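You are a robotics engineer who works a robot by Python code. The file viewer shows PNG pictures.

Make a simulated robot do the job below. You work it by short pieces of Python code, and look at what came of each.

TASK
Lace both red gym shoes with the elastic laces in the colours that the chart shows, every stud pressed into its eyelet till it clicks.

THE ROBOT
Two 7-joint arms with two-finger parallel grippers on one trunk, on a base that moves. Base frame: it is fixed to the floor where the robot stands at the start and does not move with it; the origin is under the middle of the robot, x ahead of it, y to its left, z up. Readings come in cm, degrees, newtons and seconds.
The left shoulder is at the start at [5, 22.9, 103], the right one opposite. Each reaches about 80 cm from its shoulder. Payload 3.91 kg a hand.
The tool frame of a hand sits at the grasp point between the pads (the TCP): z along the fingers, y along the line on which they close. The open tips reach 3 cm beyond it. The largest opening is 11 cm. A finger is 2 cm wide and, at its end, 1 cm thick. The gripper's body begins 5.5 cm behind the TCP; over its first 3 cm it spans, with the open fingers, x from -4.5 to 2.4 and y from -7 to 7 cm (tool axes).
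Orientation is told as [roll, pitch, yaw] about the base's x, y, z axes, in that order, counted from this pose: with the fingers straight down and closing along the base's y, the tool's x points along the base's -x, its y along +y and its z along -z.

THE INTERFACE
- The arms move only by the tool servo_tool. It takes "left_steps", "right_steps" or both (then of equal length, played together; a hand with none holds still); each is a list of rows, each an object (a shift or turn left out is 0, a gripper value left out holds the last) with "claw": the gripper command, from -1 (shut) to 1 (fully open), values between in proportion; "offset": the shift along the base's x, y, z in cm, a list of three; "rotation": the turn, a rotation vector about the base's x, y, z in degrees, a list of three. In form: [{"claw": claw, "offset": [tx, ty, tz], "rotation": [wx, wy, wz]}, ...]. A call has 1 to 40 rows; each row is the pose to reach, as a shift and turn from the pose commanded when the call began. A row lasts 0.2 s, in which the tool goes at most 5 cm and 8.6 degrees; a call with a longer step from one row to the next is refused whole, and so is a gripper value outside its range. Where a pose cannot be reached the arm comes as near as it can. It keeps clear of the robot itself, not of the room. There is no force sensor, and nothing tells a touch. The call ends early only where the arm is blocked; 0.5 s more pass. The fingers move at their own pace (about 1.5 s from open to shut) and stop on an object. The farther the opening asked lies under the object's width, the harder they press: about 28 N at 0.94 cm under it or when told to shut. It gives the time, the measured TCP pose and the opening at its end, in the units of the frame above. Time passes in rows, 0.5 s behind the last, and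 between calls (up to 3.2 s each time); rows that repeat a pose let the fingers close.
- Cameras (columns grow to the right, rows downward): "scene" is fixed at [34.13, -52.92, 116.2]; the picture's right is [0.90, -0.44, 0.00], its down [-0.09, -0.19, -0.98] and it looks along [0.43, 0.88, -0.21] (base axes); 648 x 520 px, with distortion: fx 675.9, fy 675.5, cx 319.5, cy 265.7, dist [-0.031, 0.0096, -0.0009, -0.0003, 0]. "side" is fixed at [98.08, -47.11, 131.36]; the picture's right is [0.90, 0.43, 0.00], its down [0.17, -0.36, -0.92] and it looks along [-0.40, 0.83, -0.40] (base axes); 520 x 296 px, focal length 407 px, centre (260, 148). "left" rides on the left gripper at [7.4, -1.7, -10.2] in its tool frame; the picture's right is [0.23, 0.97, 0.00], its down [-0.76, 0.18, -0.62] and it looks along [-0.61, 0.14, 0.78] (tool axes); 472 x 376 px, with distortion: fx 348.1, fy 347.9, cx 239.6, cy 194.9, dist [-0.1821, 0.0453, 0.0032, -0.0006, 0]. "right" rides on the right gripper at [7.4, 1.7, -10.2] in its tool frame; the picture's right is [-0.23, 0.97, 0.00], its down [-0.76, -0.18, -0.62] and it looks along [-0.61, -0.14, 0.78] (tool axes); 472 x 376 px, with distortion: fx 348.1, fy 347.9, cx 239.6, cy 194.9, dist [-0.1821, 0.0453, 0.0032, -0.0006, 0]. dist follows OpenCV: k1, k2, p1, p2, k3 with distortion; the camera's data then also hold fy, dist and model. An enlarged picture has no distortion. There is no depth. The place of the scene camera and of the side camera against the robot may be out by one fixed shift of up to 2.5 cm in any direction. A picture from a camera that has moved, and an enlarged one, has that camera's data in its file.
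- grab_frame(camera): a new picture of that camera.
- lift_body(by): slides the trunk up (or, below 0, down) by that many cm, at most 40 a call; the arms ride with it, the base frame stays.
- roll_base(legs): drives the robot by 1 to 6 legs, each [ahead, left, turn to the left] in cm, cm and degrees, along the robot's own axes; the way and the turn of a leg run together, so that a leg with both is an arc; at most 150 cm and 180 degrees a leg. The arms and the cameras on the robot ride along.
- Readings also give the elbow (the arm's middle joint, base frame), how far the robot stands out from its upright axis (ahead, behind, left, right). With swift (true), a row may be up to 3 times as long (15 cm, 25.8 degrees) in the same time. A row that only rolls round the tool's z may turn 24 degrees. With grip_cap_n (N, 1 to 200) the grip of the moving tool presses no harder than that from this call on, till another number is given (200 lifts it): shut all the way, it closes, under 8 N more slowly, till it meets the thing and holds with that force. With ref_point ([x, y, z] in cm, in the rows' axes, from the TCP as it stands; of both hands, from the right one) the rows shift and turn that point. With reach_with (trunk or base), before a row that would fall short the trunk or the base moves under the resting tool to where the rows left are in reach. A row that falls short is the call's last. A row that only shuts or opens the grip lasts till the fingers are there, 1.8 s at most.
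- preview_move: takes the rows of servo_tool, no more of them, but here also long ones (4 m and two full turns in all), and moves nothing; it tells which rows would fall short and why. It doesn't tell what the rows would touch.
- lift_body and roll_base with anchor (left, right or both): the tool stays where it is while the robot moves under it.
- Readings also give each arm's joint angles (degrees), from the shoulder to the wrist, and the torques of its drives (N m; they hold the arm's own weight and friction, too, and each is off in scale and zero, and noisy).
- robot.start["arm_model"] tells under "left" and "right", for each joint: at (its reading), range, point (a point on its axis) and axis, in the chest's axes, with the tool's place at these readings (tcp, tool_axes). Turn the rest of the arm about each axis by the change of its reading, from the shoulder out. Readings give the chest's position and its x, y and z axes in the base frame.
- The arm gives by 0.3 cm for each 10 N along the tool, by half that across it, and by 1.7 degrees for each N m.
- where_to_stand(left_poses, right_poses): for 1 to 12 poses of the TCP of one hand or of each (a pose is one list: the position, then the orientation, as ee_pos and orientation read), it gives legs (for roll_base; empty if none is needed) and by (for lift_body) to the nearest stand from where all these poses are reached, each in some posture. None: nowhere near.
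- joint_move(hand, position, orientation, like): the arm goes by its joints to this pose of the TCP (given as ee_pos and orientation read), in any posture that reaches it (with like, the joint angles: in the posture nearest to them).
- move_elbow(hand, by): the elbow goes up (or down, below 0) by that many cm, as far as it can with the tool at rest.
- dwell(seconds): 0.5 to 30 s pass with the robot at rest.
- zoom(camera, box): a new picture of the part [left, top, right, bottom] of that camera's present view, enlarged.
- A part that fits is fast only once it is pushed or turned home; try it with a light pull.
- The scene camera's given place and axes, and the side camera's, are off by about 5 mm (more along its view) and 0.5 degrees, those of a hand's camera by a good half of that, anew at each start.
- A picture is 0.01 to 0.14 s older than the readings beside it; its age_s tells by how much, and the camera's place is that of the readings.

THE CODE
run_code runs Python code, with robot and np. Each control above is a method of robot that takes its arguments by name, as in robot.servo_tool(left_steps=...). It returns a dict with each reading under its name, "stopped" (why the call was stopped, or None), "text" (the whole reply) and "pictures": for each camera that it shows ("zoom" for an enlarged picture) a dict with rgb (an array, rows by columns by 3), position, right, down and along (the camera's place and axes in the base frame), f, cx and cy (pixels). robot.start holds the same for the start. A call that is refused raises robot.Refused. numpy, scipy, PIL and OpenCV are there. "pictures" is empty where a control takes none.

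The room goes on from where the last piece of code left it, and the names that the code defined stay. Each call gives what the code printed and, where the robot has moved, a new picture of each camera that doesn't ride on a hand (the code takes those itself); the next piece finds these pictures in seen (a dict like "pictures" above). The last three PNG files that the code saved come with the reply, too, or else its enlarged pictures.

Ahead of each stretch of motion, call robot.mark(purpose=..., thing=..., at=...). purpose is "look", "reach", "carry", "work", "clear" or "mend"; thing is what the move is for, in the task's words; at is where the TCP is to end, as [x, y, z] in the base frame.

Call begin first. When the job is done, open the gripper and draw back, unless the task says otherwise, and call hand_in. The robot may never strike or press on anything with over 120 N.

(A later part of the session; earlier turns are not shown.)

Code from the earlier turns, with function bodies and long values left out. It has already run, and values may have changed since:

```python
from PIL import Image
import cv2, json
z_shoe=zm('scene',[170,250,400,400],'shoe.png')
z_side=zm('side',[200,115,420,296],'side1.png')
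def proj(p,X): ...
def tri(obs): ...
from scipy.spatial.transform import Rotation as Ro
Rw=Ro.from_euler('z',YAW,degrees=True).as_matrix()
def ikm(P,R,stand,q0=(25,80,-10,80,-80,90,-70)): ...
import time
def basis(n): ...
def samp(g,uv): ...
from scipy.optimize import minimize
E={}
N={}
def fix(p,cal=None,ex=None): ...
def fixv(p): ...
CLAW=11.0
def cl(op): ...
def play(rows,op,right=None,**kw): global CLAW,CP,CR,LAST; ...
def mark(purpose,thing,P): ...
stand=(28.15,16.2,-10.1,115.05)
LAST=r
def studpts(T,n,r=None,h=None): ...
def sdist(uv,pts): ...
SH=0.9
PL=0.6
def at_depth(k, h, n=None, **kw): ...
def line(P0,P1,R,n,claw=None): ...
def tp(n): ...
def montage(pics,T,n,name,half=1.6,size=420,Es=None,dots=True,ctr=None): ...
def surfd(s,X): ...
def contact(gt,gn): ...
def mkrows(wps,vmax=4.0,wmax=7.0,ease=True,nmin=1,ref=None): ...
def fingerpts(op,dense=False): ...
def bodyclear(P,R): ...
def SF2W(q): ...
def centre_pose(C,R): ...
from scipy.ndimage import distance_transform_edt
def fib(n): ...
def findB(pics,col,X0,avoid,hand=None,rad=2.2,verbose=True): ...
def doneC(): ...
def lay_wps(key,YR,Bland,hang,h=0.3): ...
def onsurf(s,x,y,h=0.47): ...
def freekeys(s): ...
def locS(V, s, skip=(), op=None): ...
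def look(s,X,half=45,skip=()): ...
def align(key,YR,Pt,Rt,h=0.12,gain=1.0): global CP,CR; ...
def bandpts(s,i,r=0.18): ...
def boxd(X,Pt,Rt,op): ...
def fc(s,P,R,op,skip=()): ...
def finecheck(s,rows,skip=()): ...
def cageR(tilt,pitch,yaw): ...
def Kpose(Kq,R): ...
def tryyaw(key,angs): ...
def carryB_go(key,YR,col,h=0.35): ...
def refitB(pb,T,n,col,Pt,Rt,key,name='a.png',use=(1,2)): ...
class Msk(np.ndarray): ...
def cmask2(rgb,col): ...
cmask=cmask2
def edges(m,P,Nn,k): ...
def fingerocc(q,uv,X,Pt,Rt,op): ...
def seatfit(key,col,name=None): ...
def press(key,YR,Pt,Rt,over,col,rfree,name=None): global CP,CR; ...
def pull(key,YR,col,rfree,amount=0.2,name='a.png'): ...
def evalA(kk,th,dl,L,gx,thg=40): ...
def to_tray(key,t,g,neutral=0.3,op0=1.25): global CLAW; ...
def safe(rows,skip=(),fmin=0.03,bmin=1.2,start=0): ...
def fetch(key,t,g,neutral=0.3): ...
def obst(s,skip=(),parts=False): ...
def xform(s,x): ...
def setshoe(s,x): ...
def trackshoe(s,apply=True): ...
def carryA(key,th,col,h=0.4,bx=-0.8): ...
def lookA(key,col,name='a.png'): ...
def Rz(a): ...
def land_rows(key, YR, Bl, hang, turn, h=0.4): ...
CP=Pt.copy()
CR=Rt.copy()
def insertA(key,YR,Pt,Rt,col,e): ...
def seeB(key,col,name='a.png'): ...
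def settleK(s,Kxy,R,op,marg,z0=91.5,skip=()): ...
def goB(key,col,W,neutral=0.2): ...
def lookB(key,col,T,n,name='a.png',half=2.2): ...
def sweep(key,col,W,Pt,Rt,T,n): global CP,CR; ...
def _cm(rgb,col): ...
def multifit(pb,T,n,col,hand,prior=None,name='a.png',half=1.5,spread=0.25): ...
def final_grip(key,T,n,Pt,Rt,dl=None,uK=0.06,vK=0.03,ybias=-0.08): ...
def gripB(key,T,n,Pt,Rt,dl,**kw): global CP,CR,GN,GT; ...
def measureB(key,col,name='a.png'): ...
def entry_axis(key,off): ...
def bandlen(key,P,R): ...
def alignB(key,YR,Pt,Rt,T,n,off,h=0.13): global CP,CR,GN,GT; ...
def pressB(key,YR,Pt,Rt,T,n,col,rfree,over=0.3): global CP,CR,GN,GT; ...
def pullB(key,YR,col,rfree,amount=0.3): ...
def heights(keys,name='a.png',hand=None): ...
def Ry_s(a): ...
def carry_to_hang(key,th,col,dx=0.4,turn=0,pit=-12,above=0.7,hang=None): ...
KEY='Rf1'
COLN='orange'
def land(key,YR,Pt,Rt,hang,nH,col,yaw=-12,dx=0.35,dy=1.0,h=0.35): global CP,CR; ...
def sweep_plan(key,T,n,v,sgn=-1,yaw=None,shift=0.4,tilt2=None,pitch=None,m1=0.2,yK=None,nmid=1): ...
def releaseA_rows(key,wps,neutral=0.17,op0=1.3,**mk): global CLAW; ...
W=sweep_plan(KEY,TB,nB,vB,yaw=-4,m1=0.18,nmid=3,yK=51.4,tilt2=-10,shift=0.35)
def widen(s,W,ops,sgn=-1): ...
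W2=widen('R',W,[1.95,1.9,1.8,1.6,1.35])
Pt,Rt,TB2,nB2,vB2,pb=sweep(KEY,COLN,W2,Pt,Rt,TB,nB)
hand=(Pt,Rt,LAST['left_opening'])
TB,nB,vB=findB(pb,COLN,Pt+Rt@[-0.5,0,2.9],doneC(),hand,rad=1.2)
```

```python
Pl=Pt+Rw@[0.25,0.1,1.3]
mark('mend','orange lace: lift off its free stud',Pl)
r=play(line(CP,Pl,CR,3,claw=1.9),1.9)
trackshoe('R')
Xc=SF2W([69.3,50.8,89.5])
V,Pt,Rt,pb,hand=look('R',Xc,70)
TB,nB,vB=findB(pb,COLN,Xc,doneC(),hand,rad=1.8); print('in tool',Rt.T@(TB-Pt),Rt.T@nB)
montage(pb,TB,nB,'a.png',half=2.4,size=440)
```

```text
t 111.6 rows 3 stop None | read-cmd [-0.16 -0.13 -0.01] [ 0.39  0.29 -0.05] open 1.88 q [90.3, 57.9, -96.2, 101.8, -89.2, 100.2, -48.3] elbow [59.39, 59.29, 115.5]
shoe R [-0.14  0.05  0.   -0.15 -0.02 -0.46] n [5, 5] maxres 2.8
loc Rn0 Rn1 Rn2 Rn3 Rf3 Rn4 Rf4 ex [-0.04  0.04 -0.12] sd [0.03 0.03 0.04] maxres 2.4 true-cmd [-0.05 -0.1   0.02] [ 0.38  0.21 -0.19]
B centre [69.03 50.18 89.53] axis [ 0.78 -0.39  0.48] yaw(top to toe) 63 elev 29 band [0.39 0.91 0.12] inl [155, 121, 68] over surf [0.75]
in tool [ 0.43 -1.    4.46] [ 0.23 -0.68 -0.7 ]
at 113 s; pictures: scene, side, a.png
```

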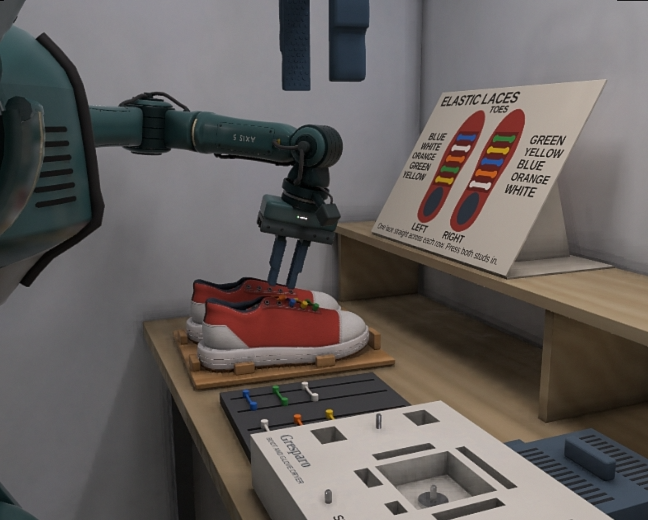

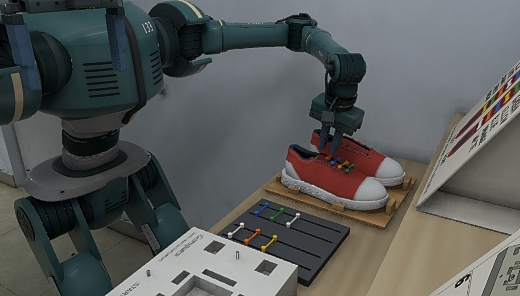

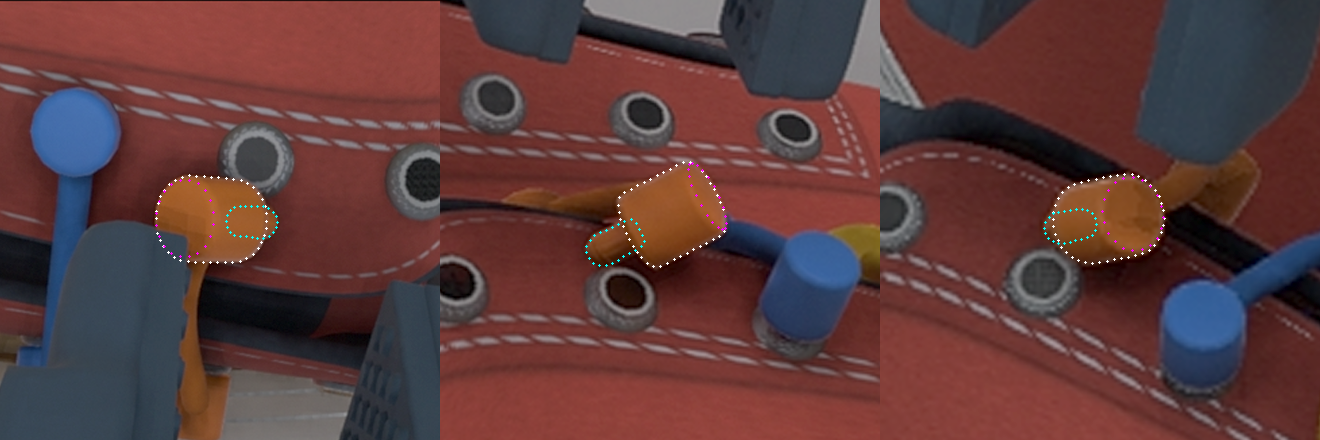

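```python
def fitband(pics,col,Cb,Ca):
    qs=[fixv(p) for p in pics]; ms=[np.asarray(cmask(p['rgb'],col)) for p in pics]; pxs=[q['f']/((Cb-q['position'])@q['along']) for q in qs]
    sd=[(np.minimum(distance_transform_edt(m>0.5)/s,0.17)-np.minimum(distance_transform_edt(m<=0.5)/s,0.5)) for m,s in zip(ms,pxs)]
    t=np.linspace(0,1,30)[:,None]
    def cur(x): return (1-t)**3*Cb+3*t*(1-t)**2*x[:3]+3*t*t*(1-t)*x[3:]+t**3*Ca
    def cost(x):
        X=cur(x); L=np.linalg.norm(np.diff(X,axis=0),axis=1).sum()
        return -sum(samp(d,proj(q,X)).mean() for q,d in zip(qs,sd))+0.05*(L-4.45)**2
    best=None
    for hx in (-0.8,0,0.8):
        for hz in (0.5,1.3):
            x0=np.r_[Cb+(Ca-Cb)*0.25+Rw@[hx,0,hz],Cb+(Ca-Cb)*0.7+Rw@[hx,0,hz+0.3]]
            s=minimize(cost,x0,method='Nelder-Mead',options=dict(initial_simplex=np.vstack([x0,x0+0.3*np.eye(6)]),xatol=0.01,fatol=1e-4))
            if best is None or s.fun<best.fun: best=s
    X=cur(best.x); return X[np.linalg.norm(X-Cb,axis=1)>0.5]
CBq=TB-0.45*nB
BAND=fitband(pb,COLN,CBq,E['Rf1']+0.45*N['Rf1']); print((BAND@Rw)[::3])
def frame(n,phi_v,dl):
    d=np.radians(dl); z=-(np.cos(d)*n+np.sin(d)*phi_v); x=np.sin(d)*n-np.cos(d)*phi_v
    return np.stack([x,np.cross(z,x),z],1)
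FLIP=np.diag([-1.,-1,1])
def search(key,T,n,BAND,op=1.3,show=12):
    s=key[0]; vb=BAND[2]-(T-0.45*n); vb-=n*(vb@n); vb/=np.linalg.norm(vb); w=np.cross(n,vb)
    Oe,Os,Ob=obst(s,(),True); O1=np.vstack([Oe,Os,Ob]); O1=O1[np.linalg.norm(O1-T,axis=1)<3.5]
    O2=obst(s,(key,)); O2=O2[np.linalg.norm(O2-E[key],axis=1)<3.5]; F1=fingerpts(op); F2=fingerpts(0.75); res=[]
    a,b,ne=basis(N[key]); Bn=BAND[np.linalg.norm(BAND-T,axis=1)<2.6]
    for phi in range(-180,180,10):
        v2=np.cos(np.radians(phi))*vb+np.sin(np.radians(phi))*w
        for dl in range(-20,91,10):
            R=frame(n,v2,dl)
            if R[2,2]>-0.6: continue
            for uK in (-0.75,-0.6,-0.45):
                for vK in (0.0,0.15,0.3,0.5):
                    P=T+uK*n+vK*v2-R@[-1,0,3]; gt=R.T@(T-P); gn=R.T@n; L=contact(gt,gn)
                    u=np.linspace(0.05,0.8,8); X=gt-u[:,None]*gn; dep=np.minimum(1-np.abs(X[:,0]),3-X[:,2]).max()
                    if L<0.35 or dep<0.17: continue
                    c1=min(surfd(s,P+F1@R.T).min(),boxd(O1,P,R,op).min(),surfd(s,P+F2@R.T).min())
                    if c1<0.03: continue
                    pen=max(0,0.17-min(boxd(Bn,P,R,op).min(),boxd(Bn,P,R,0.9).min()))
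                    bestc=None
                    for ya in (-30,-15,0,15,30):
                        vi=np.cos(np.radians(ya))*a+np.sin(np.radians(ya))*np.cross(ne,a); Q=np.stack([vi,np.cross(ne,vi),ne],1)@np.stack([vb,w,n],1).T
                        R2=Q@R; P2=E[key]+SH*ne-R2@gt
                        c2=min(surfd(s,P2+F2@R2.T).min(),boxd(O2,P2,R2,1.1).min()); sc2=3*min(c2,0.2)-0.003*abs(ya)-0.02*max(0,np.degrees(np.arccos(-R2[2,2]))-50)
                        if bestc is None or sc2>bestc[0]: bestc=(sc2,ya,c2,R2)
                    sc=min(L,0.6)+3*min(c1,0.15)+bestc[0]-1.5*pen+min(dep,0.25)
                    res.append(dict(sc=sc,phi=phi,dl=dl,uK=uK,vK=vK,L=L,dep=dep,c1=c1,pen=pen,ya=bestc[1],c2=bestc[2],P=P,R=R,R2=bestc[3]))
    res.sort(key=lambda r:-r['sc']); seen=set()
    for r in res:
        if (r['phi'],r['dl']) in seen: continue
        seen.add((r['phi'],r['dl'])); print({k:round(float(v),2) for k,v in r.items() if k not in('P','R','R2')},'lean',tp(-r['R'][:,2]),'xdir',(Rw.T@r['R'][:,0]).round(1),'ins',tp(-r['R2'][:,2]))
        if len(seen)>=show: break
    return res
t0=time.time(); res=search('Rn1',TB,nB,BAND,show=16); print(time.time()-t0)
```

```text
[[69.1  50.76 89.53]
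 [69.05 51.35 89.4 ]
 [68.91 52.29 89.09]
 [68.65 53.63 88.54]]
{'sc': 1.76, 'phi': 70.0, 'dl': 60.0, 'uK': -0.6, 'vK': 0.0, 'L': 0.54, 'dep': 0.28, 'c1': 0.16, 'pen': 0.05, 'ya': 0.0, 'c2': 0.5} lean [8.4 6.5] xdir [ 0.8 -0.5 -0. ] ins [-15.4 -48.8]
{'sc': 1.72, 'phi': -70.0, 'dl': -10.0, 'uK': -0.45, 'vK': 0.3, 'L': 0.46, 'dep': 0.24, 'c1': 0.57, 'pen': 0.03, 'ya': 0.0, 'c2': 0.3} lean [-25.4  48. ] xdir [-0.7 -0.2  0.7] ins [-45.2   3.1]
{'sc': 1.7, 'phi': 80.0, 'dl': 50.0, 'uK': -0.6, 'vK': 0.0, 'L': 0.54, 'dep': 0.35, 'c1': 0.19, 'pen': 0.08, 'ya': 0.0, 'c2': 0.5} lean [-3.7 11. ] xdir [ 0.9 -0.5 -0.2] ins [-27.7 -44.8]
{'sc': 1.69, 'phi': -80.0, 'dl': -10.0, 'uK': -0.45, 'vK': 0.3, 'L': 0.46, 'dep': 0.24, 'c1': 0.55, 'pen': 0.04, 'ya': 0.0, 'c2': 0.27} lean [-23.7  47.8] xdir [-0.7 -0.   0.7] ins [-43.6   2.2]
{'sc': 1.67, 'phi': 60.0, 'dl': 70.0, 'uK': -0.6, 'vK': 0.0, 'L': 0.52, 'dep': 0.19, 'c1': 0.15, 'pen': 0.05, 'ya': 0.0, 'c2': 0.5} lean [21.5  3.4] xdir [ 0.8 -0.6  0.2] ins [ -2.  -50.6]
{'sc': 1.67, 'phi': -90.0, 'dl': -10.0, 'uK': -0.45, 'vK': 0.3, 'L': 0.46, 'dep': 0.24, 'c1': 0.48, 'pen': 0.06, 'ya': 0.0, 'c2': 0.27} lean [-21.9  48. ] xdir [-0.6  0.2  0.8] ins [-41.9   1.7]
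{'sc': 1.65, 'phi': 80.0, 'dl': 60.0, 'uK': -0.6, 'vK': 0.0, 'L': 0.54, 'dep': 0.28, 'c1': 0.32, 'pen': 0.09, 'ya': -15.0, 'c2': 0.5} lean [0.9 2.1] xdir [ 0.9 -0.5 -0. ] ins [-12. -46.]
{'sc': 1.64, 'phi': -100.0, 'dl': -10.0, 'uK': -0.45, 'vK': 0.3, 'L': 0.46, 'dep': 0.24, 'c1': 0.36, 'pen': 0.08, 'ya': 0.0, 'c2': 0.37} lean [-20.2  48.4] xdir [-0.5  0.3  0.8] ins [-40.1   1.7]
{'sc': 1.64, 'phi': 90.0, 'dl': 50.0, 'uK': -0.45, 'vK': 0.0, 'L': 0.38, 'dep': 0.26, 'c1': 0.26, 'pen': 0.0, 'ya': -15.0, 'c2': 0.64} lean [-10.7   7.8] xdir [ 0.9 -0.4 -0.2] ins [-24.5 -42.6]
{'sc': 1.62, 'phi': -110.0, 'dl': -10.0, 'uK': -0.45, 'vK': 0.3, 'L': 0.46, 'dep': 0.24, 'c1': 0.22, 'pen': 0.09, 'ya': 0.0, 'c2': 0.3} lean [-18.7  49.2] xdir [-0.5  0.5  0.8] ins [-38.4   2. ]
{'sc': 1.59, 'phi': 70.0, 'dl': 70.0, 'uK': -0.6, 'vK': 0.0, 'L': 0.52, 'dep': 0.19, 'c1': 0.32, 'pen': 0.08, 'ya': -15.0, 'c2': 0.5} lean [13.7 -2.1] xdir [ 0.8 -0.5  0.2] ins [  1.4 -47.4]
{'sc': 1.58, 'phi': 100.0, 'dl': 60.0, 'uK': -0.6, 'vK': 0.0, 'L': 0.52, 'dep': 0.27, 'c1': 0.26, 'pen': 0.09, 'ya': -30.0, 'c2': 0.5} lean [-15.   -4.7] xdir [ 1.  -0.3 -0. ] ins [-15.4 -48.8]
{'sc': 1.54, 'phi': 90.0, 'dl': 60.0, 'uK': -0.45, 'vK': 0.0, 'L': 0.38, 'dep': 0.2, 'c1': 0.46, 'pen': 0.0, 'ya': -30.0, 'c2': 0.64} lean [-6.9 -1.6] xdir [ 0.9 -0.4 -0. ] ins [ -8.7 -43.1]
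{'sc': 1.53, 'phi': 60.0, 'dl': 60.0, 'uK': -0.45, 'vK': 0.0, 'L': 0.38, 'dep': 0.2, 'c1': 0.12, 'pen': 0.0, 'ya': 0.0, 'c2': 0.64} lean [15.4 11.7] xdir [ 0.8 -0.6  0. ] ins [ -8.7 -43.1]
{'sc': 1.53, 'phi': 110.0, 'dl': 60.0, 'uK': -0.6, 'vK': 0.0, 'L': 0.54, 'dep': 0.28, 'c1': 0.13, 'pen': 0.01, 'ya': -30.0, 'c2': 0.5} lean [-23.3  -7.3] xdir [ 1.  -0.2  0. ] ins [-22.4 -54.1]
{'sc': 1.5, 'phi': 80.0, 'dl': 70.0, 'uK': -0.6, 'vK': 0.0, 'L': 0.52, 'dep': 0.19, 'c1': 0.45, 'pen': 0.11, 'ya': -30.0, 'c2': 0.5} lean [ 5.5 -6.7] xdir [ 0.9 -0.5  0.1] ins [  4.8 -44.1]
1.8551630973815918
at 113 s; pictures: none, as the robot has not moved
```

```python
def fitband(pics,col,Cb,Ca):
    s_='R' if Cb[1]<49 else 'L'
    qs=[fixv(p) for p in pics]; ms=[np.asarray(cmask(p['rgb'],col)) for p in pics]; pxs=[q['f']/((Cb-q['position'])@q['along']) for q in qs]
    sd=[(np.minimum(distance_transform_edt(m>0.5)/s,0.17)-np.minimum(distance_transform_edt(m<=0.5)/s,0.15)) for m,s in zip(ms,pxs)]
    t=np.linspace(0,1,30)[:,None]
    def cur(x): return (1-t)**3*Cb+3*t*(1-t)**2*x[:3]+3*t*t*(1-t)*x[3:]+t**3*Ca
    def cost(x):
        X=cur(x); L=np.linalg.norm(np.diff(X,axis=0),axis=1).sum()
        return -sum(samp(d,proj(q,X)).mean() for q,d in zip(qs,sd))+0.05*(L-4.5)**2+2*np.maximum(0,0.12-surfd(s_,X)).mean()
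    best=None
    for hx in (-0.8,0,0.8):
        for hz in (0.5,1.3):
            x0=np.r_[Cb+(Ca-Cb)*0.25+Rw@[hx,0,hz],Cb+(Ca-Cb)*0.7+Rw@[hx,0,hz+0.3]]
            s=minimize(cost,x0,method='Nelder-Mead',options=dict(initial_simplex=np.vstack([x0,x0+0.3*np.eye(6)]),xatol=0.01,fatol=1e-4))
            if best is None or s.fun<best.fun: best=s
    X=cur(best.x); return X[np.linalg.norm(X-Cb,axis=1)>0.5]
BAND=fitband(pb,COLN,CBq,E['Rf1']+0.45*N['Rf1']); print((BAND@Rw)[::3],surfd('R',BAND[::3]))
print('heel top',Rw.T@tri([(fix(z_shoe),(112,184)),(fix(z_side),(231,48))])[0],'collar dip',Rw.T@tri([(fix(z_shoe),(195,212)),(fix(z_side),(258,70))])[0])
res=search('Rn1',TB,nB,BAND,show=7)
ims=[]
for p in pb:
    q=fixv(p); c=proj(q,CBq)[0]; px=q['f']/((CBq-q['position'])@q['along']); s_=400/(5*px); M=np.array([[s_,0,200-s_*c[0]],[0,s_,200-s_*c[1]]]); im=cv2.warpAffine(p['rgb'],M,(400,400),flags=cv2.INTER_CUBIC)
    for u in proj(q,BAND): cv2.circle(im,tuple(int(x) for x in M@np.r_[u,1]),1,(255,255,255),-1)
    ims.append(im)
Image.fromarray(np.hstack(ims)).save('a.png')
```

```text
[[69.1  50.77 89.54]
 [69.05 51.37 89.42]
 [68.91 52.3  89.11]
 [68.65 53.63 88.55]] [0.56 0.31 0.09 0.38]
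heel top [58.11 52.19 89.88] collar dip [62.79 52.51 87.48]
{'sc': 1.75, 'phi': 70.0, 'dl': 60.0, 'uK': -0.6, 'vK': 0.0, 'L': 0.54, 'dep': 0.28, 'c1': 0.17, 'pen': 0.05, 'ya': 0.0, 'c2': 0.5} lean [7.6 6. ] xdir [ 0.8 -0.5 -0. ] ins [-15.4 -48.8]
{'sc': 1.71, 'phi': -70.0, 'dl': -10.0, 'uK': -0.45, 'vK': 0.3, 'L': 0.46, 'dep': 0.24, 'c1': 0.57, 'pen': 0.03, 'ya': 0.0, 'c2': 0.3} lean [-25.6  48. ] xdir [-0.7 -0.2  0.7] ins [-45.2   3.1]
{'sc': 1.69, 'phi': 80.0, 'dl': 50.0, 'uK': -0.6, 'vK': 0.0, 'L': 0.54, 'dep': 0.35, 'c1': 0.21, 'pen': 0.08, 'ya': 0.0, 'c2': 0.5} lean [-4.4 10.6] xdir [ 0.9 -0.5 -0.2] ins [-27.7 -44.8]
{'sc': 1.69, 'phi': -80.0, 'dl': -10.0, 'uK': -0.45, 'vK': 0.3, 'L': 0.46, 'dep': 0.24, 'c1': 0.56, 'pen': 0.05, 'ya': 0.0, 'c2': 0.27} lean [-23.8  47.8] xdir [-0.7 -0.   0.7] ins [-43.6   2.2]
{'sc': 1.66, 'phi': 60.0, 'dl': 70.0, 'uK': -0.6, 'vK': 0.0, 'L': 0.52, 'dep': 0.19, 'c1': 0.17, 'pen': 0.05, 'ya': 0.0, 'c2': 0.5} lean [20.7  2.8] xdir [ 0.8 -0.5  0.2] ins [ -2.  -50.6]
{'sc': 1.66, 'phi': -90.0, 'dl': -10.0, 'uK': -0.45, 'vK': 0.3, 'L': 0.46, 'dep': 0.24, 'c1': 0.49, 'pen': 0.06, 'ya': 0.0, 'c2': 0.27} lean [-22.1  47.9] xdir [-0.6  0.1  0.8] ins [-41.9   1.7]
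{'sc': 1.65, 'phi': 80.0, 'dl': 60.0, 'uK': -0.6, 'vK': 0.0, 'L': 0.54, 'dep': 0.28, 'c1': 0.34, 'pen': 0.1, 'ya': -15.0, 'c2': 0.5} lean [0.1 1.7] xdir [ 0.9 -0.5 -0. ] ins [-12. -46.]
at 113 s; pictures: a.png
```

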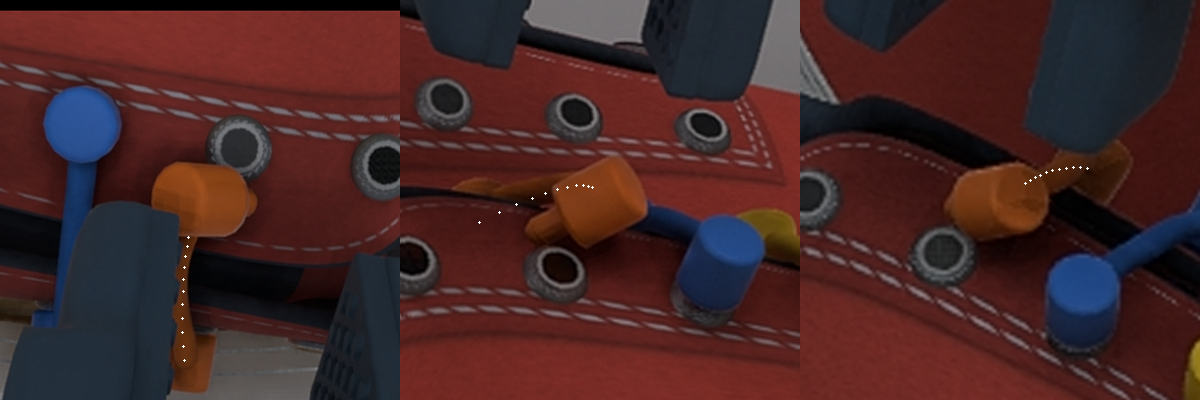

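```python
KEY='Rn1'
def bandframe(T,n,BAND):
    vb=BAND[2]-(T-0.45*n); vb-=n*(vb@n); vb/=np.linalg.norm(vb); return vb,np.cross(n,vb)
def gengrasp(T,n,BAND,phi,dl,uK,vK):
    vb,w=bandframe(T,n,BAND); v2=np.cos(np.radians(phi))*vb+np.sin(np.radians(phi))*w; R=frame(n,v2,dl)
    return T+uK*n+vK*v2-R@[-1,0,3],R
def insref(key,T,n,BAND,R,ya):
    vb,w=bandframe(T,n,BAND); a,b,ne=basis(N[key]); vi=np.cos(np.radians(ya))*a+np.sin(np.radians(ya))*np.cross(ne,a)
    return (np.stack([vi,np.cross(ne,vi),ne],1)@np.stack([vb,w,n],1).T@R)[:,1]
PgB,RgB=gengrasp(TB,nB,BAND,70,58,-0.63,0.03); GT=RgB.T@(TB-PgB); GN=RgB.T@nB
print(GT,GN,contact(GT,GN),fc('R',PgB,RgB,1.35),fc('R',PgB,RgB,0.8),boxd(BAND,PgB,RgB,1.35).min(),bodyclear(PgB,RgB),ikm(PgB,RgB,stand))
for ya in (0,-15,-30):
    YR=insref(KEY,TB,nB,BAND,RgB,ya)
    for h,off in ((0.3,18),(0.13,14),(-PL,0)):
        P2,R2=at_depth(KEY,h,n=entry_axis(KEY,off),roll_ref=YR); print(ya,h,off,round(bandlen(KEY,P2,R2),2),fc('R',P2,R2,0.76,(KEY,)),bodyclear(P2,R2),tp(-R2[:,2]),ikm(P2,R2,stand)[:2])
```

```text
[-0.45  0.    2.69] [ 0.85 -0.   -0.53] 0.52 [0.32, 0.78, 0.14, 0.2] [0.36, 0.67, 0.08, 0.31] 0.1707349288786497 {'R': 7.1, 'L': 12.1, 'Rbox': 7.1, 'Lbox': 12.0, 'wall': 27.2, 'shelf': 10.8, 'dryer': 99.0} (array([ 79.,  66., -83., 101., -85.,  90.,   5.]), 0.0, array([ 56.,  62., 113.]))
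0 0.3 18 5.13 [1.13, 1.9, 1.59, 1.97] {'R': 3.6, 'L': 9.0, 'Rbox': 3.0, 'Lbox': 8.0, 'wall': 30.0, 'shelf': 25.3, 'dryer': 99.0} [ -5.  -47.6] (array([ -50.,  109.,   19.,  142., -164.,   62.,   78.]), 0.0)
0 0.13 14 5.04 [1.04, 1.77, 1.49, 1.9] {'R': 3.7, 'L': 8.7, 'Rbox': 3.0, 'Lbox': 7.7, 'wall': 30.4, 'shelf': 25.2, 'dryer': 99.0} [ -7.7 -47.3] (array([ -51.,  116.,   18.,  142., -163.,   65.,   81.]), 0.0)
0 -0.6 0 4.62 [0.47, 1.21, 1.01, 1.49] {'R': 4.1, 'L': 7.4, 'Rbox': 2.9, 'Lbox': 6.5, 'wall': 32.1, 'shelf': 24.9, 'dryer': 99.0} [-16.6 -47.1] (array([ -56.,  132.,   20.,  140., -158.,   75.,   85.]), 0.0)
-15 0.3 18 5.13 [1.16, 1.83, 1.48, 1.74] {'R': 3.9, 'L': 9.9, 'Rbox': 2.8, 'Lbox': 8.9, 'wall': 27.5, 'shelf': 23.9, 'dryer': 99.0} [  6.6 -41.6] (array([ -17.,   75.,    3.,  138., -139.,   59.,   21.]), 0.0)
-15 0.13 14 5.04 [1.06, 1.7, 1.39, 1.69] {'R': 3.9, 'L': 9.6, 'Rbox': 2.9, 'Lbox': 8.7, 'wall': 28.2, 'shelf': 23.9, 'dryer': 99.0} [  3.5 -40.8] (array([ -36.,   99.,   12.,  138., -146.,   49.,   45.]), 0.0)
-15 -0.6 0 4.62 [0.47, 1.14, 0.9, 1.32] {'R': 3.9, 'L': 8.7, 'Rbox': 3.0, 'Lbox': 7.9, 'wall': 30.3, 'shelf': 23.5, 'dryer': 99.0} [ -6.9 -38.7] (array([  26.,   75.,  -43.,  139., -149.,   78.,   23.]), 0.0)
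-30 0.3 18 5.13 [1.19, 1.72, 1.27, 1.49] {'R': 4.1, 'L': 10.6, 'Rbox': 3.0, 'Lbox': 9.7, 'wall': 23.6, 'shelf': 22.4, 'dryer': 99.0} [ 16.8 -33.9] (array([  16.,   94.,  -33.,  130., -113.,   38.,    4.]), 0.0)
-30 0.13 14 5.04 [1.08, 1.58, 1.19, 1.43] {'R': 4.0, 'L': 10.5, 'Rbox': 2.9, 'Lbox': 9.7, 'wall': 25.0, 'shelf': 22.4, 'dryer': 99.0} [ 13.4 -32.7] (array([  33.,   90.,  -49.,  131., -117.,   46.,    6.]), 0.0)
-30 -0.6 0 4.62 [0.47, 1.01, 0.69, 1.06] {'R': 4.2, 'L': 9.9, 'Rbox': 3.0, 'Lbox': 9.3, 'wall': 28.8, 'shelf': 22.0, 'dryer': 99.0} [  1.8 -29.4] (array([  37.,   80.,  -49.,  133., -127.,   68.,    6.]), 0.0)
at 113 s; pictures: none, as the robot has not moved
```

```python
import inspect
Pt,Rt,TB2,nB2,vB2,pb=lookB(KEY,COLN,TB,nB,half=2.6)
print(TB2-TB,nB2-nB)
print('clear at grip',fc('R',PgB,RgB,1.35),fc('R',PgB,RgB,0.75),bodyclear(PgB,RgB))
print('rot',Ro.from_matrix(RgB@CR.T).as_rotvec(degrees=True), PgB-CP, LAST['left_joint angles'])
montage(pb,TB,nB,'b.png',half=4,size=520,dots=False)
```

```text
shoe R [-0.14  0.05  0.   -0.15 -0.02 -0.47] n [5, 5] maxres 2.8
loc Rn0 Rn1 Rn2 Rn3 Rf3 Rn4 Rf4 ex [-0.04  0.04 -0.12] sd [0.03 0.03 0.04] maxres 2.4 true-cmd [-0.05 -0.1   0.02] [ 0.38  0.2  -0.19]
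B [69.03 50.18 89.53] yaw 64 elev 28 band [0.39 0.91 0.11] inl 146 in tool [ 0.43 -1.    4.46] [ 0.22 -0.68 -0.69]
[ 0. -0.  0.] [ 0.  0. -0.]
clear at grip [0.32, 0.78, 0.14, 0.2] [0.37, 0.66, 0.08, 0.32] {'R': 7.1, 'L': 12.1, 'Rbox': 7.1, 'Lbox': 12.0, 'wall': 27.2, 'shelf': 10.8, 'dryer': 99.0}
rot [-4.79 -5.28 63.14] [ 0.71  0.18 -1.93] [90.3, 57.9, -96.2, 101.8, -89.2, 100.2, -48.3]
at 113 s; pictures: a.png, b.png
```

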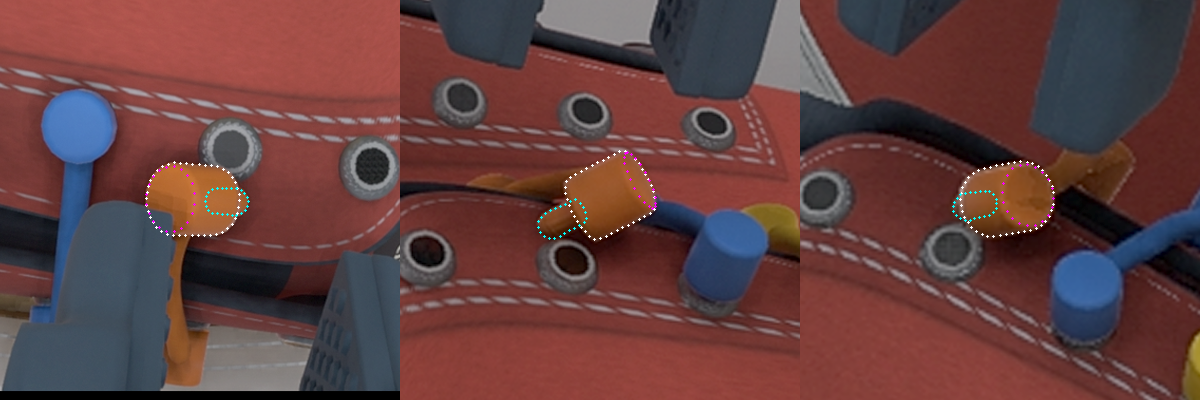

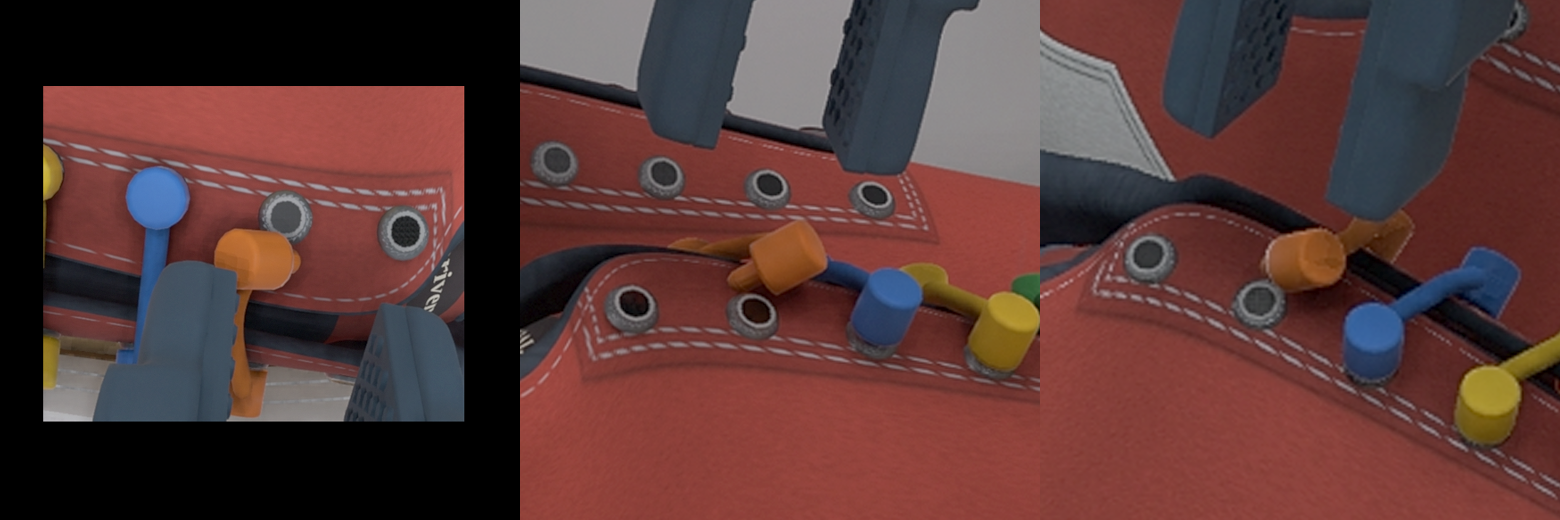

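```python
BAND=fitband(pb,COLN,TB-0.45*nB,E['Rf1']+0.45*N['Rf1'])
print((BAND[:12]@Rw).round(2))
for op in (1.35,0.9): print(op,boxd(BAND[:10],PgB,RgB,op).round(2))
print('band in tool',((BAND[:6]-PgB)@RgB).round(2))
print('GT',RgB.T@(TB-PgB),RgB.T@nB,'contact',contact(RgB.T@(TB-PgB),RgB.T@nB))
res=search(KEY,TB,nB,BAND,op=1.3,show=14)
```

```text
[[68.89 50.59 89.13]
 [68.88 50.63 89.09]
 [68.88 50.66 89.07]
 [68.88 50.67 89.07]
 [68.89 50.68 89.08]
 [68.91 50.68 89.1 ]
 [68.93 50.67 89.13]
 [68.95 50.67 89.17]
 [68.97 50.67 89.22]
 [69.   50.67 89.26]
 [69.02 50.68 89.31]
 [69.04 50.71 89.35]]
1.35 [0.47 0.48 0.48 0.47 0.46 0.43 0.4  0.37 0.33 0.3 ]
0.9 [0.35 0.38 0.4  0.4  0.38 0.36 0.32 0.27 0.22 0.18]
band in tool [[-1.14 -0.33  3.29]
 [-1.17 -0.37  3.33]
 [-1.19 -0.4   3.35]
 [-1.19 -0.41  3.35]
 [-1.19 -0.42  3.33]
 [-1.17 -0.43  3.31]]
GT [-0.45  0.    2.69] [ 0.85 -0.   -0.53] contact 0.52
{'sc': 1.78, 'phi': -50.0, 'dl': -10.0, 'uK': -0.45, 'vK': 0.5, 'L': 0.48, 'dep': 0.42, 'c1': 0.34, 'pen': 0.0, 'ya': 0.0, 'c2': 0.24} lean [-21.7  48. ] xdir [-0.6  0.2  0.8] ins [-47.9   6.2]
{'sc': 1.77, 'phi': -60.0, 'dl': -10.0, 'uK': -0.45, 'vK': 0.5, 'L': 0.48, 'dep': 0.42, 'c1': 0.22, 'pen': 0.01, 'ya': 0.0, 'c2': 0.29} lean [-20.   48.5] xdir [-0.5  0.3  0.8] ins [-46.6   4.4]
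{'sc': 1.77, 'phi': -40.0, 'dl': -10.0, 'uK': -0.6, 'vK': 0.3, 'L': 0.6, 'dep': 0.26, 'c1': 0.43, 'pen': 0.08, 'ya': 0.0, 'c2': 0.2} lean [-23.4  47.8] xdir [-0.7  0.   0.7] ins [-48.9   8.3]
{'sc': 1.76, 'phi': -30.0, 'dl': -10.0, 'uK': -0.6, 'vK': 0.3, 'L': 0.6, 'dep': 0.26, 'c1': 0.42, 'pen': 0.07, 'ya': -15.0, 'c2': 0.22} lean [-25.2  47.9] xdir [-0.7 -0.1  0.7] ins [-48.4   7.2]
{'sc': 1.75, 'phi': -70.0, 'dl': -10.0, 'uK': -0.45, 'vK': 0.3, 'L': 0.46, 'dep': 0.24, 'c1': 0.2, 'pen': 0.0, 'ya': 0.0, 'c2': 0.3} lean [-18.5  49.3] xdir [-0.4  0.5  0.8] ins [-45.2   3.1]
{'sc': 1.53, 'phi': 110.0, 'dl': 60.0, 'uK': -0.6, 'vK': 0.0, 'L': 0.54, 'dep': 0.28, 'c1': 0.14, 'pen': 0.03, 'ya': -30.0, 'c2': 0.5} lean [9.3 7.2] xdir [ 0.8 -0.5 -0. ] ins [-22.4 -54.1]
{'sc': 1.52, 'phi': 120.0, 'dl': 50.0, 'uK': -0.6, 'vK': 0.0, 'L': 0.54, 'dep': 0.35, 'c1': 0.16, 'pen': 0.05, 'ya': -30.0, 'c2': 0.49} lean [-2.9 11.5] xdir [ 0.9 -0.5 -0.2] ins [-34.5 -49.1]
{'sc': 1.47, 'phi': 100.0, 'dl': 70.0, 'uK': -0.6, 'vK': 0.0, 'L': 0.52, 'dep': 0.19, 'c1': 0.13, 'pen': 0.0, 'ya': -30.0, 'c2': 0.5} lean [22.5  4.2] xdir [ 0.8 -0.6  0.2] ins [ -9.1 -56.8]
{'sc': 1.42, 'phi': -40.0, 'dl': -20.0, 'uK': -0.45, 'vK': 0.3, 'L': 0.5, 'dep': 0.22, 'c1': 0.55, 'pen': 0.0, 'ya': 0.0, 'c2': 0.13} lean [-22.9  36.9] xdir [-0.8  0.1  0.6] ins [-57.3  -0.7]
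{'sc': 1.42, 'phi': 130.0, 'dl': 50.0, 'uK': -0.6, 'vK': 0.0, 'L': 0.54, 'dep': 0.35, 'c1': 0.21, 'pen': 0.04, 'ya': -30.0, 'c2': 0.49} lean [-9.8  8.2] xdir [ 0.9 -0.4 -0.2] ins [-41.5 -53. ]
{'sc': 1.41, 'phi': 130.0, 'dl': 40.0, 'uK': -0.75, 'vK': 0.3, 'L': 0.44, 'dep': 0.34, 'c1': 0.12, 'pen': 0.0, 'ya': -30.0, 'c2': 0.37} lean [-13.4  17.7] xdir [ 0.9 -0.3 -0.4] ins [-44.5 -40. ]
{'sc': 1.4, 'phi': 120.0, 'dl': 60.0, 'uK': -0.6, 'vK': 0.0, 'L': 0.54, 'dep': 0.28, 'c1': 0.3, 'pen': 0.05, 'ya': -30.0, 'c2': 0.49} lean [1.9 2.7] xdir [ 0.9 -0.5 -0. ] ins [-29.6 -59.4]
{'sc': 1.35, 'phi': 100.0, 'dl': 60.0, 'uK': -0.45, 'vK': 0.0, 'L': 0.38, 'dep': 0.2, 'c1': 0.09, 'pen': 0.0, 'ya': -30.0, 'c2': 0.64} lean [16.2 12.5] xdir [ 0.8 -0.6  0. ] ins [-15.4 -48.8]
{'sc': 1.35, 'phi': 110.0, 'dl': 70.0, 'uK': -0.6, 'vK': 0.0, 'L': 0.52, 'dep': 0.19, 'c1': 0.3, 'pen': 0.03, 'ya': -30.0, 'c2': 0.5} lean [14.8 -1.4] xdir [ 0.8 -0.5  0.2] ins [-16.5 -62.7]
at 113 s; pictures: none, as the robot has not moved
```

```python
def showpts(pics,X,ctr,name,half=2.6,size=440,extra=None):
    ims=[]
    for p in pics:
        q=fixv(p); c=proj(q,ctr)[0]; pxcm=q['f']/((ctr-q['position'])@q['along']); s=size/(2*half*pxcm)
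        M=np.array([[s,0,size/2-s*c[0]],[0,s,size/2-s*c[1]]]); im=cv2.warpAffine(p['rgb'],M,(size,size),flags=cv2.INTER_CUBIC)
        im=(255*(im/255.)**0.75).astype(np.uint8)
        for u in proj(q,X): cv2.circle(im,tuple(int(round(x)) for x in M@np.r_[u,1]),2,(0,255,0),-1)
        if extra is not None:
            for u in proj(q,extra): cv2.circle(im,tuple(int(round(x)) for x in M@np.r_[u,1]),1,(0,255,255),-1)
        ims.append(im)
    Image.fromarray(np.hstack(ims)).save(name)
Cb=TB-0.45*nB; Ca=E['Rf1']+0.45*N['Rf1']
t_=np.linspace(0,1,30)[:,None]
c1_=Cb+1.3*vB2; c2_=Ca+1.3*basis(N['Rf1'])[0]*-1
X=(1-t_)**3*Cb+3*t_*(1-t_)**2*c1_+3*t_*t_*(1-t_)*c2_+t_**3*Ca
print(Rw.T@Cb,Rw.T@Ca,np.linalg.norm(Cb-Ca),Rw.T@c2_)
F=PgB+fingerpts(1.0)@RgB.T
showpts(pb,X,(Cb+Ca)/2,'a.png',half=3,size=500)
showpts(pb,BAND,(Cb+Ca)/2,'b.png',half=3,size=500,extra=F)
```

```text
[69.03 50.18 89.53] [68.53 54.18 88.3 ] 4.205715234753465 [68.63 53.42 89.36]
at 113 s; pictures: a.png, b.png
```

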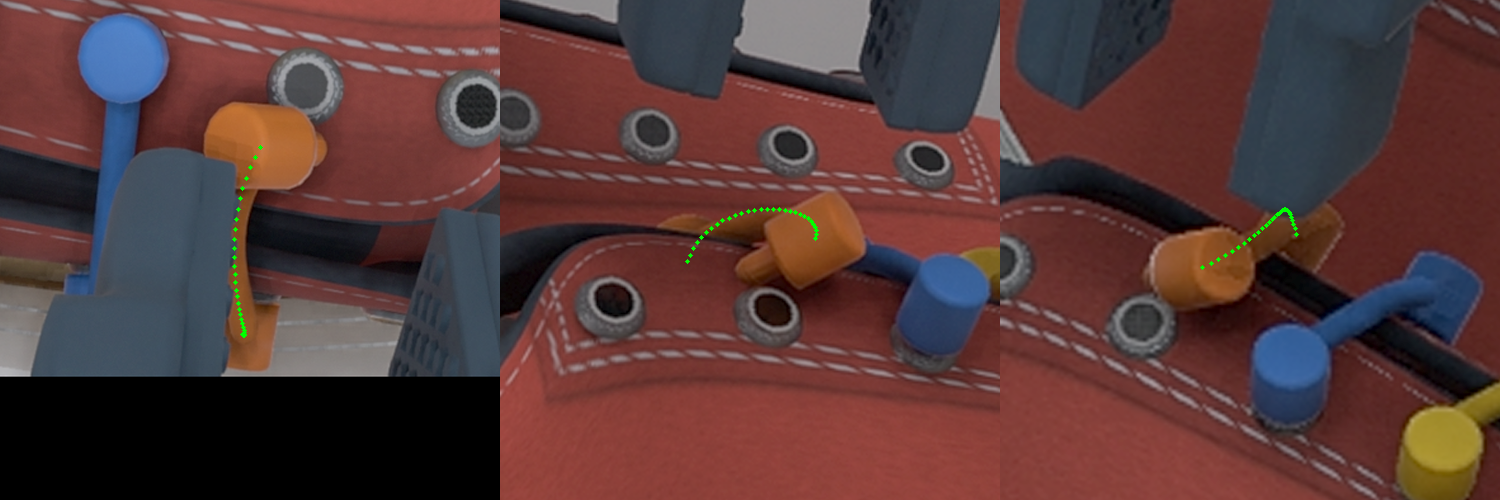

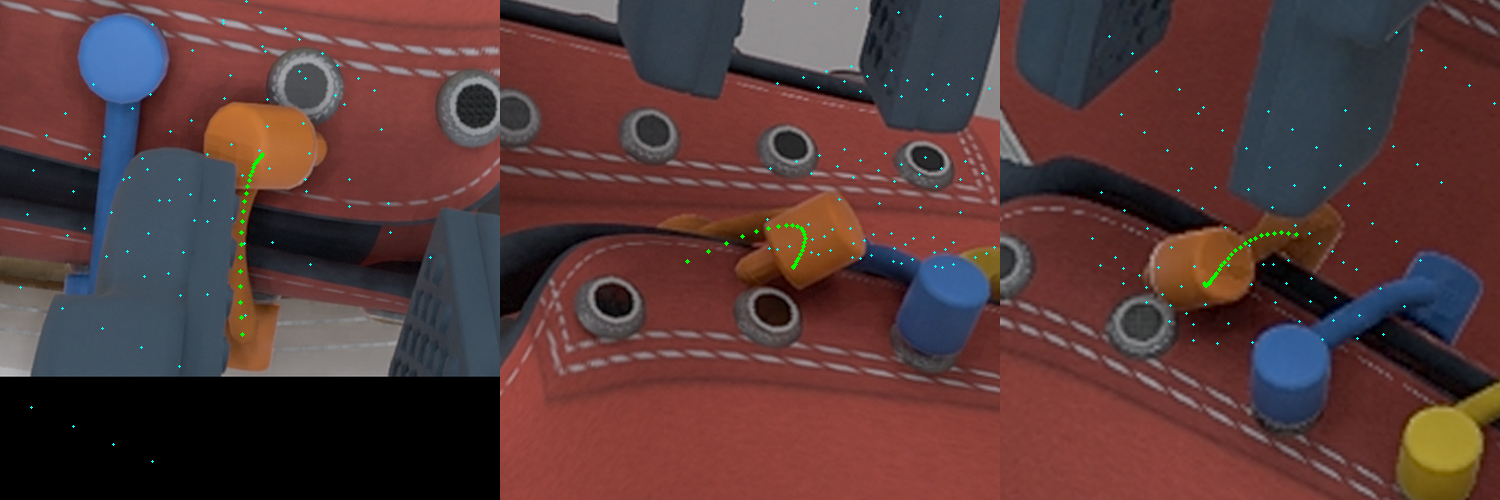

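```python
def fitband2(pics,col,T,n,keyA,hand=None,v0=None):
    s_=keyA[0]; Cb=T-0.45*n; Ca=E[keyA]+0.45*N[keyA]
    qs=[fixv(p) for p in pics]; ms=[np.asarray(cmask(p['rgb'],col)) for p in pics]; pxs=[q['f']/((Cb-q['position'])@q['along']) for q in qs]
    sd=[(np.minimum(distance_transform_edt(m>0.5)/s,0.16)-np.minimum(distance_transform_edt(m<=0.5)/s,0.15)) for m,s in zip(ms,pxs)]
    t=np.linspace(0,1,30)[:,None]
    v=(Ca-Cb) if v0 is None else v0; v=v-n*(v@n); v/=np.linalg.norm(v); w=np.cross(n,v)
    a,b,ne=basis(N[keyA]); a=a*np.sign(a@(Cb-Ca))
    def cur(x):
        r0=Cb+0.45*(np.cos(x[0])*v+np.sin(x[0])*w); d0=(r0-Cb)/0.45+x[1]*n+x[2]*np.cross(n,(r0-Cb)/0.45)
        d1=a+x[3]*b+x[4]*ne; r1=Ca+0.45*a
        return (1-t)**3*r0+3*t*(1-t)**2*(r0+1.1*d0)+3*t*t*(1-t)*(r1+1.1*d1)+t**3*r1
    def cost(x):
        X=cur(x); c=0
        for q,d in zip(qs,sd):
            uv=proj(q,X); val=samp(d,uv)
            hid=(sdist(proj(q,studpts(T,n)),uv)<0)
            if hand is not None: hid|=np.asarray(fingerocc(q,uv,X.mean(0),*hand))
            c-=np.where(hid,0.08,val).mean()
        return c+0.03*(x[1]**2+x[2]**2)+0.01*(x[3]**2+x[4]**2)+1.0*np.maximum(0,0.12-surfd(s_,X)).mean()
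    res=[minimize(cost,[a0,0,0,0,0],method='Nelder-Mead',options=dict(initial_simplex=np.vstack([[a0,0,0,0,0],np.array([a0,0,0,0,0])+0.2*np.eye(5)]),xatol=0.01,fatol=1e-4)) for a0 in (-1.2,-0.6,0,0.6,1.2)]
    res.sort(key=lambda r:r.fun); print([(round(r.fun,3),round(np.degrees(r.x[0]))) for r in res],res[0].x)
    return cur(res[0].x)
hand=(Pt,Rt,LAST['left_opening'])
B2=fitband2(pb,COLN,TB,nB,'Rf1',hand)
print((B2[:10]@Rw).round(2), Rw.T@(B2[0]-Cb)/0.45)
d=np.radians(58); v2=(np.sin(d)*nB-RgB[:,0])/np.cos(d); vb_old=Ro.from_rotvec(-np.radians(70)*nB).apply(v2); print('old band dir',Rw.T@vb_old)
for op in (1.35,0.9): print(op,boxd(B2[:10],PgB,RgB,op).round(2))
print(((B2[:8]-PgB)@RgB).round(2))
showpts(pb,B2,(Cb+Ca)/2,'a.png',half=3,size=500)
```

```text
[(np.float64(-0.289), 0), (np.float64(-0.288), 0), (np.float64(-0.282), 6), (np.float64(-0.278), 14), (np.float64(-0.254), -12)] [-0.   -0.32  0.06 -0.18 -0.66]
[[69.23 50.58 89.53]
 [69.25 50.7  89.52]
 [69.26 50.82 89.5 ]
 [69.26 50.93 89.49]
 [69.26 51.04 89.47]
 [69.26 51.16 89.45]
 [69.25 51.27 89.44]
 [69.23 51.38 89.42]
 [69.21 51.49 89.39]
 [69.19 51.6  89.37]] [ 0.45  0.89 -0.  ]
old band dir [0.38 0.92 0.14]
1.35 [0.23 0.12 0.02 0.03 0.09 0.16 0.22 0.29 0.37 0.44]
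0.9 [ 0.01 -0.08 -0.02  0.03  0.09  0.16  0.22  0.29  0.37  0.44]
[[-0.88 -0.44  2.86]
 [-0.92 -0.55  2.85]
 [-0.98 -0.65  2.85]
 [-1.03 -0.76  2.85]
 [-1.09 -0.85  2.86]
 [-1.16 -0.95  2.86]
 [-1.22 -1.04  2.87]
 [-1.29 -1.13  2.88]]
at 113 s; pictures: a.png
```

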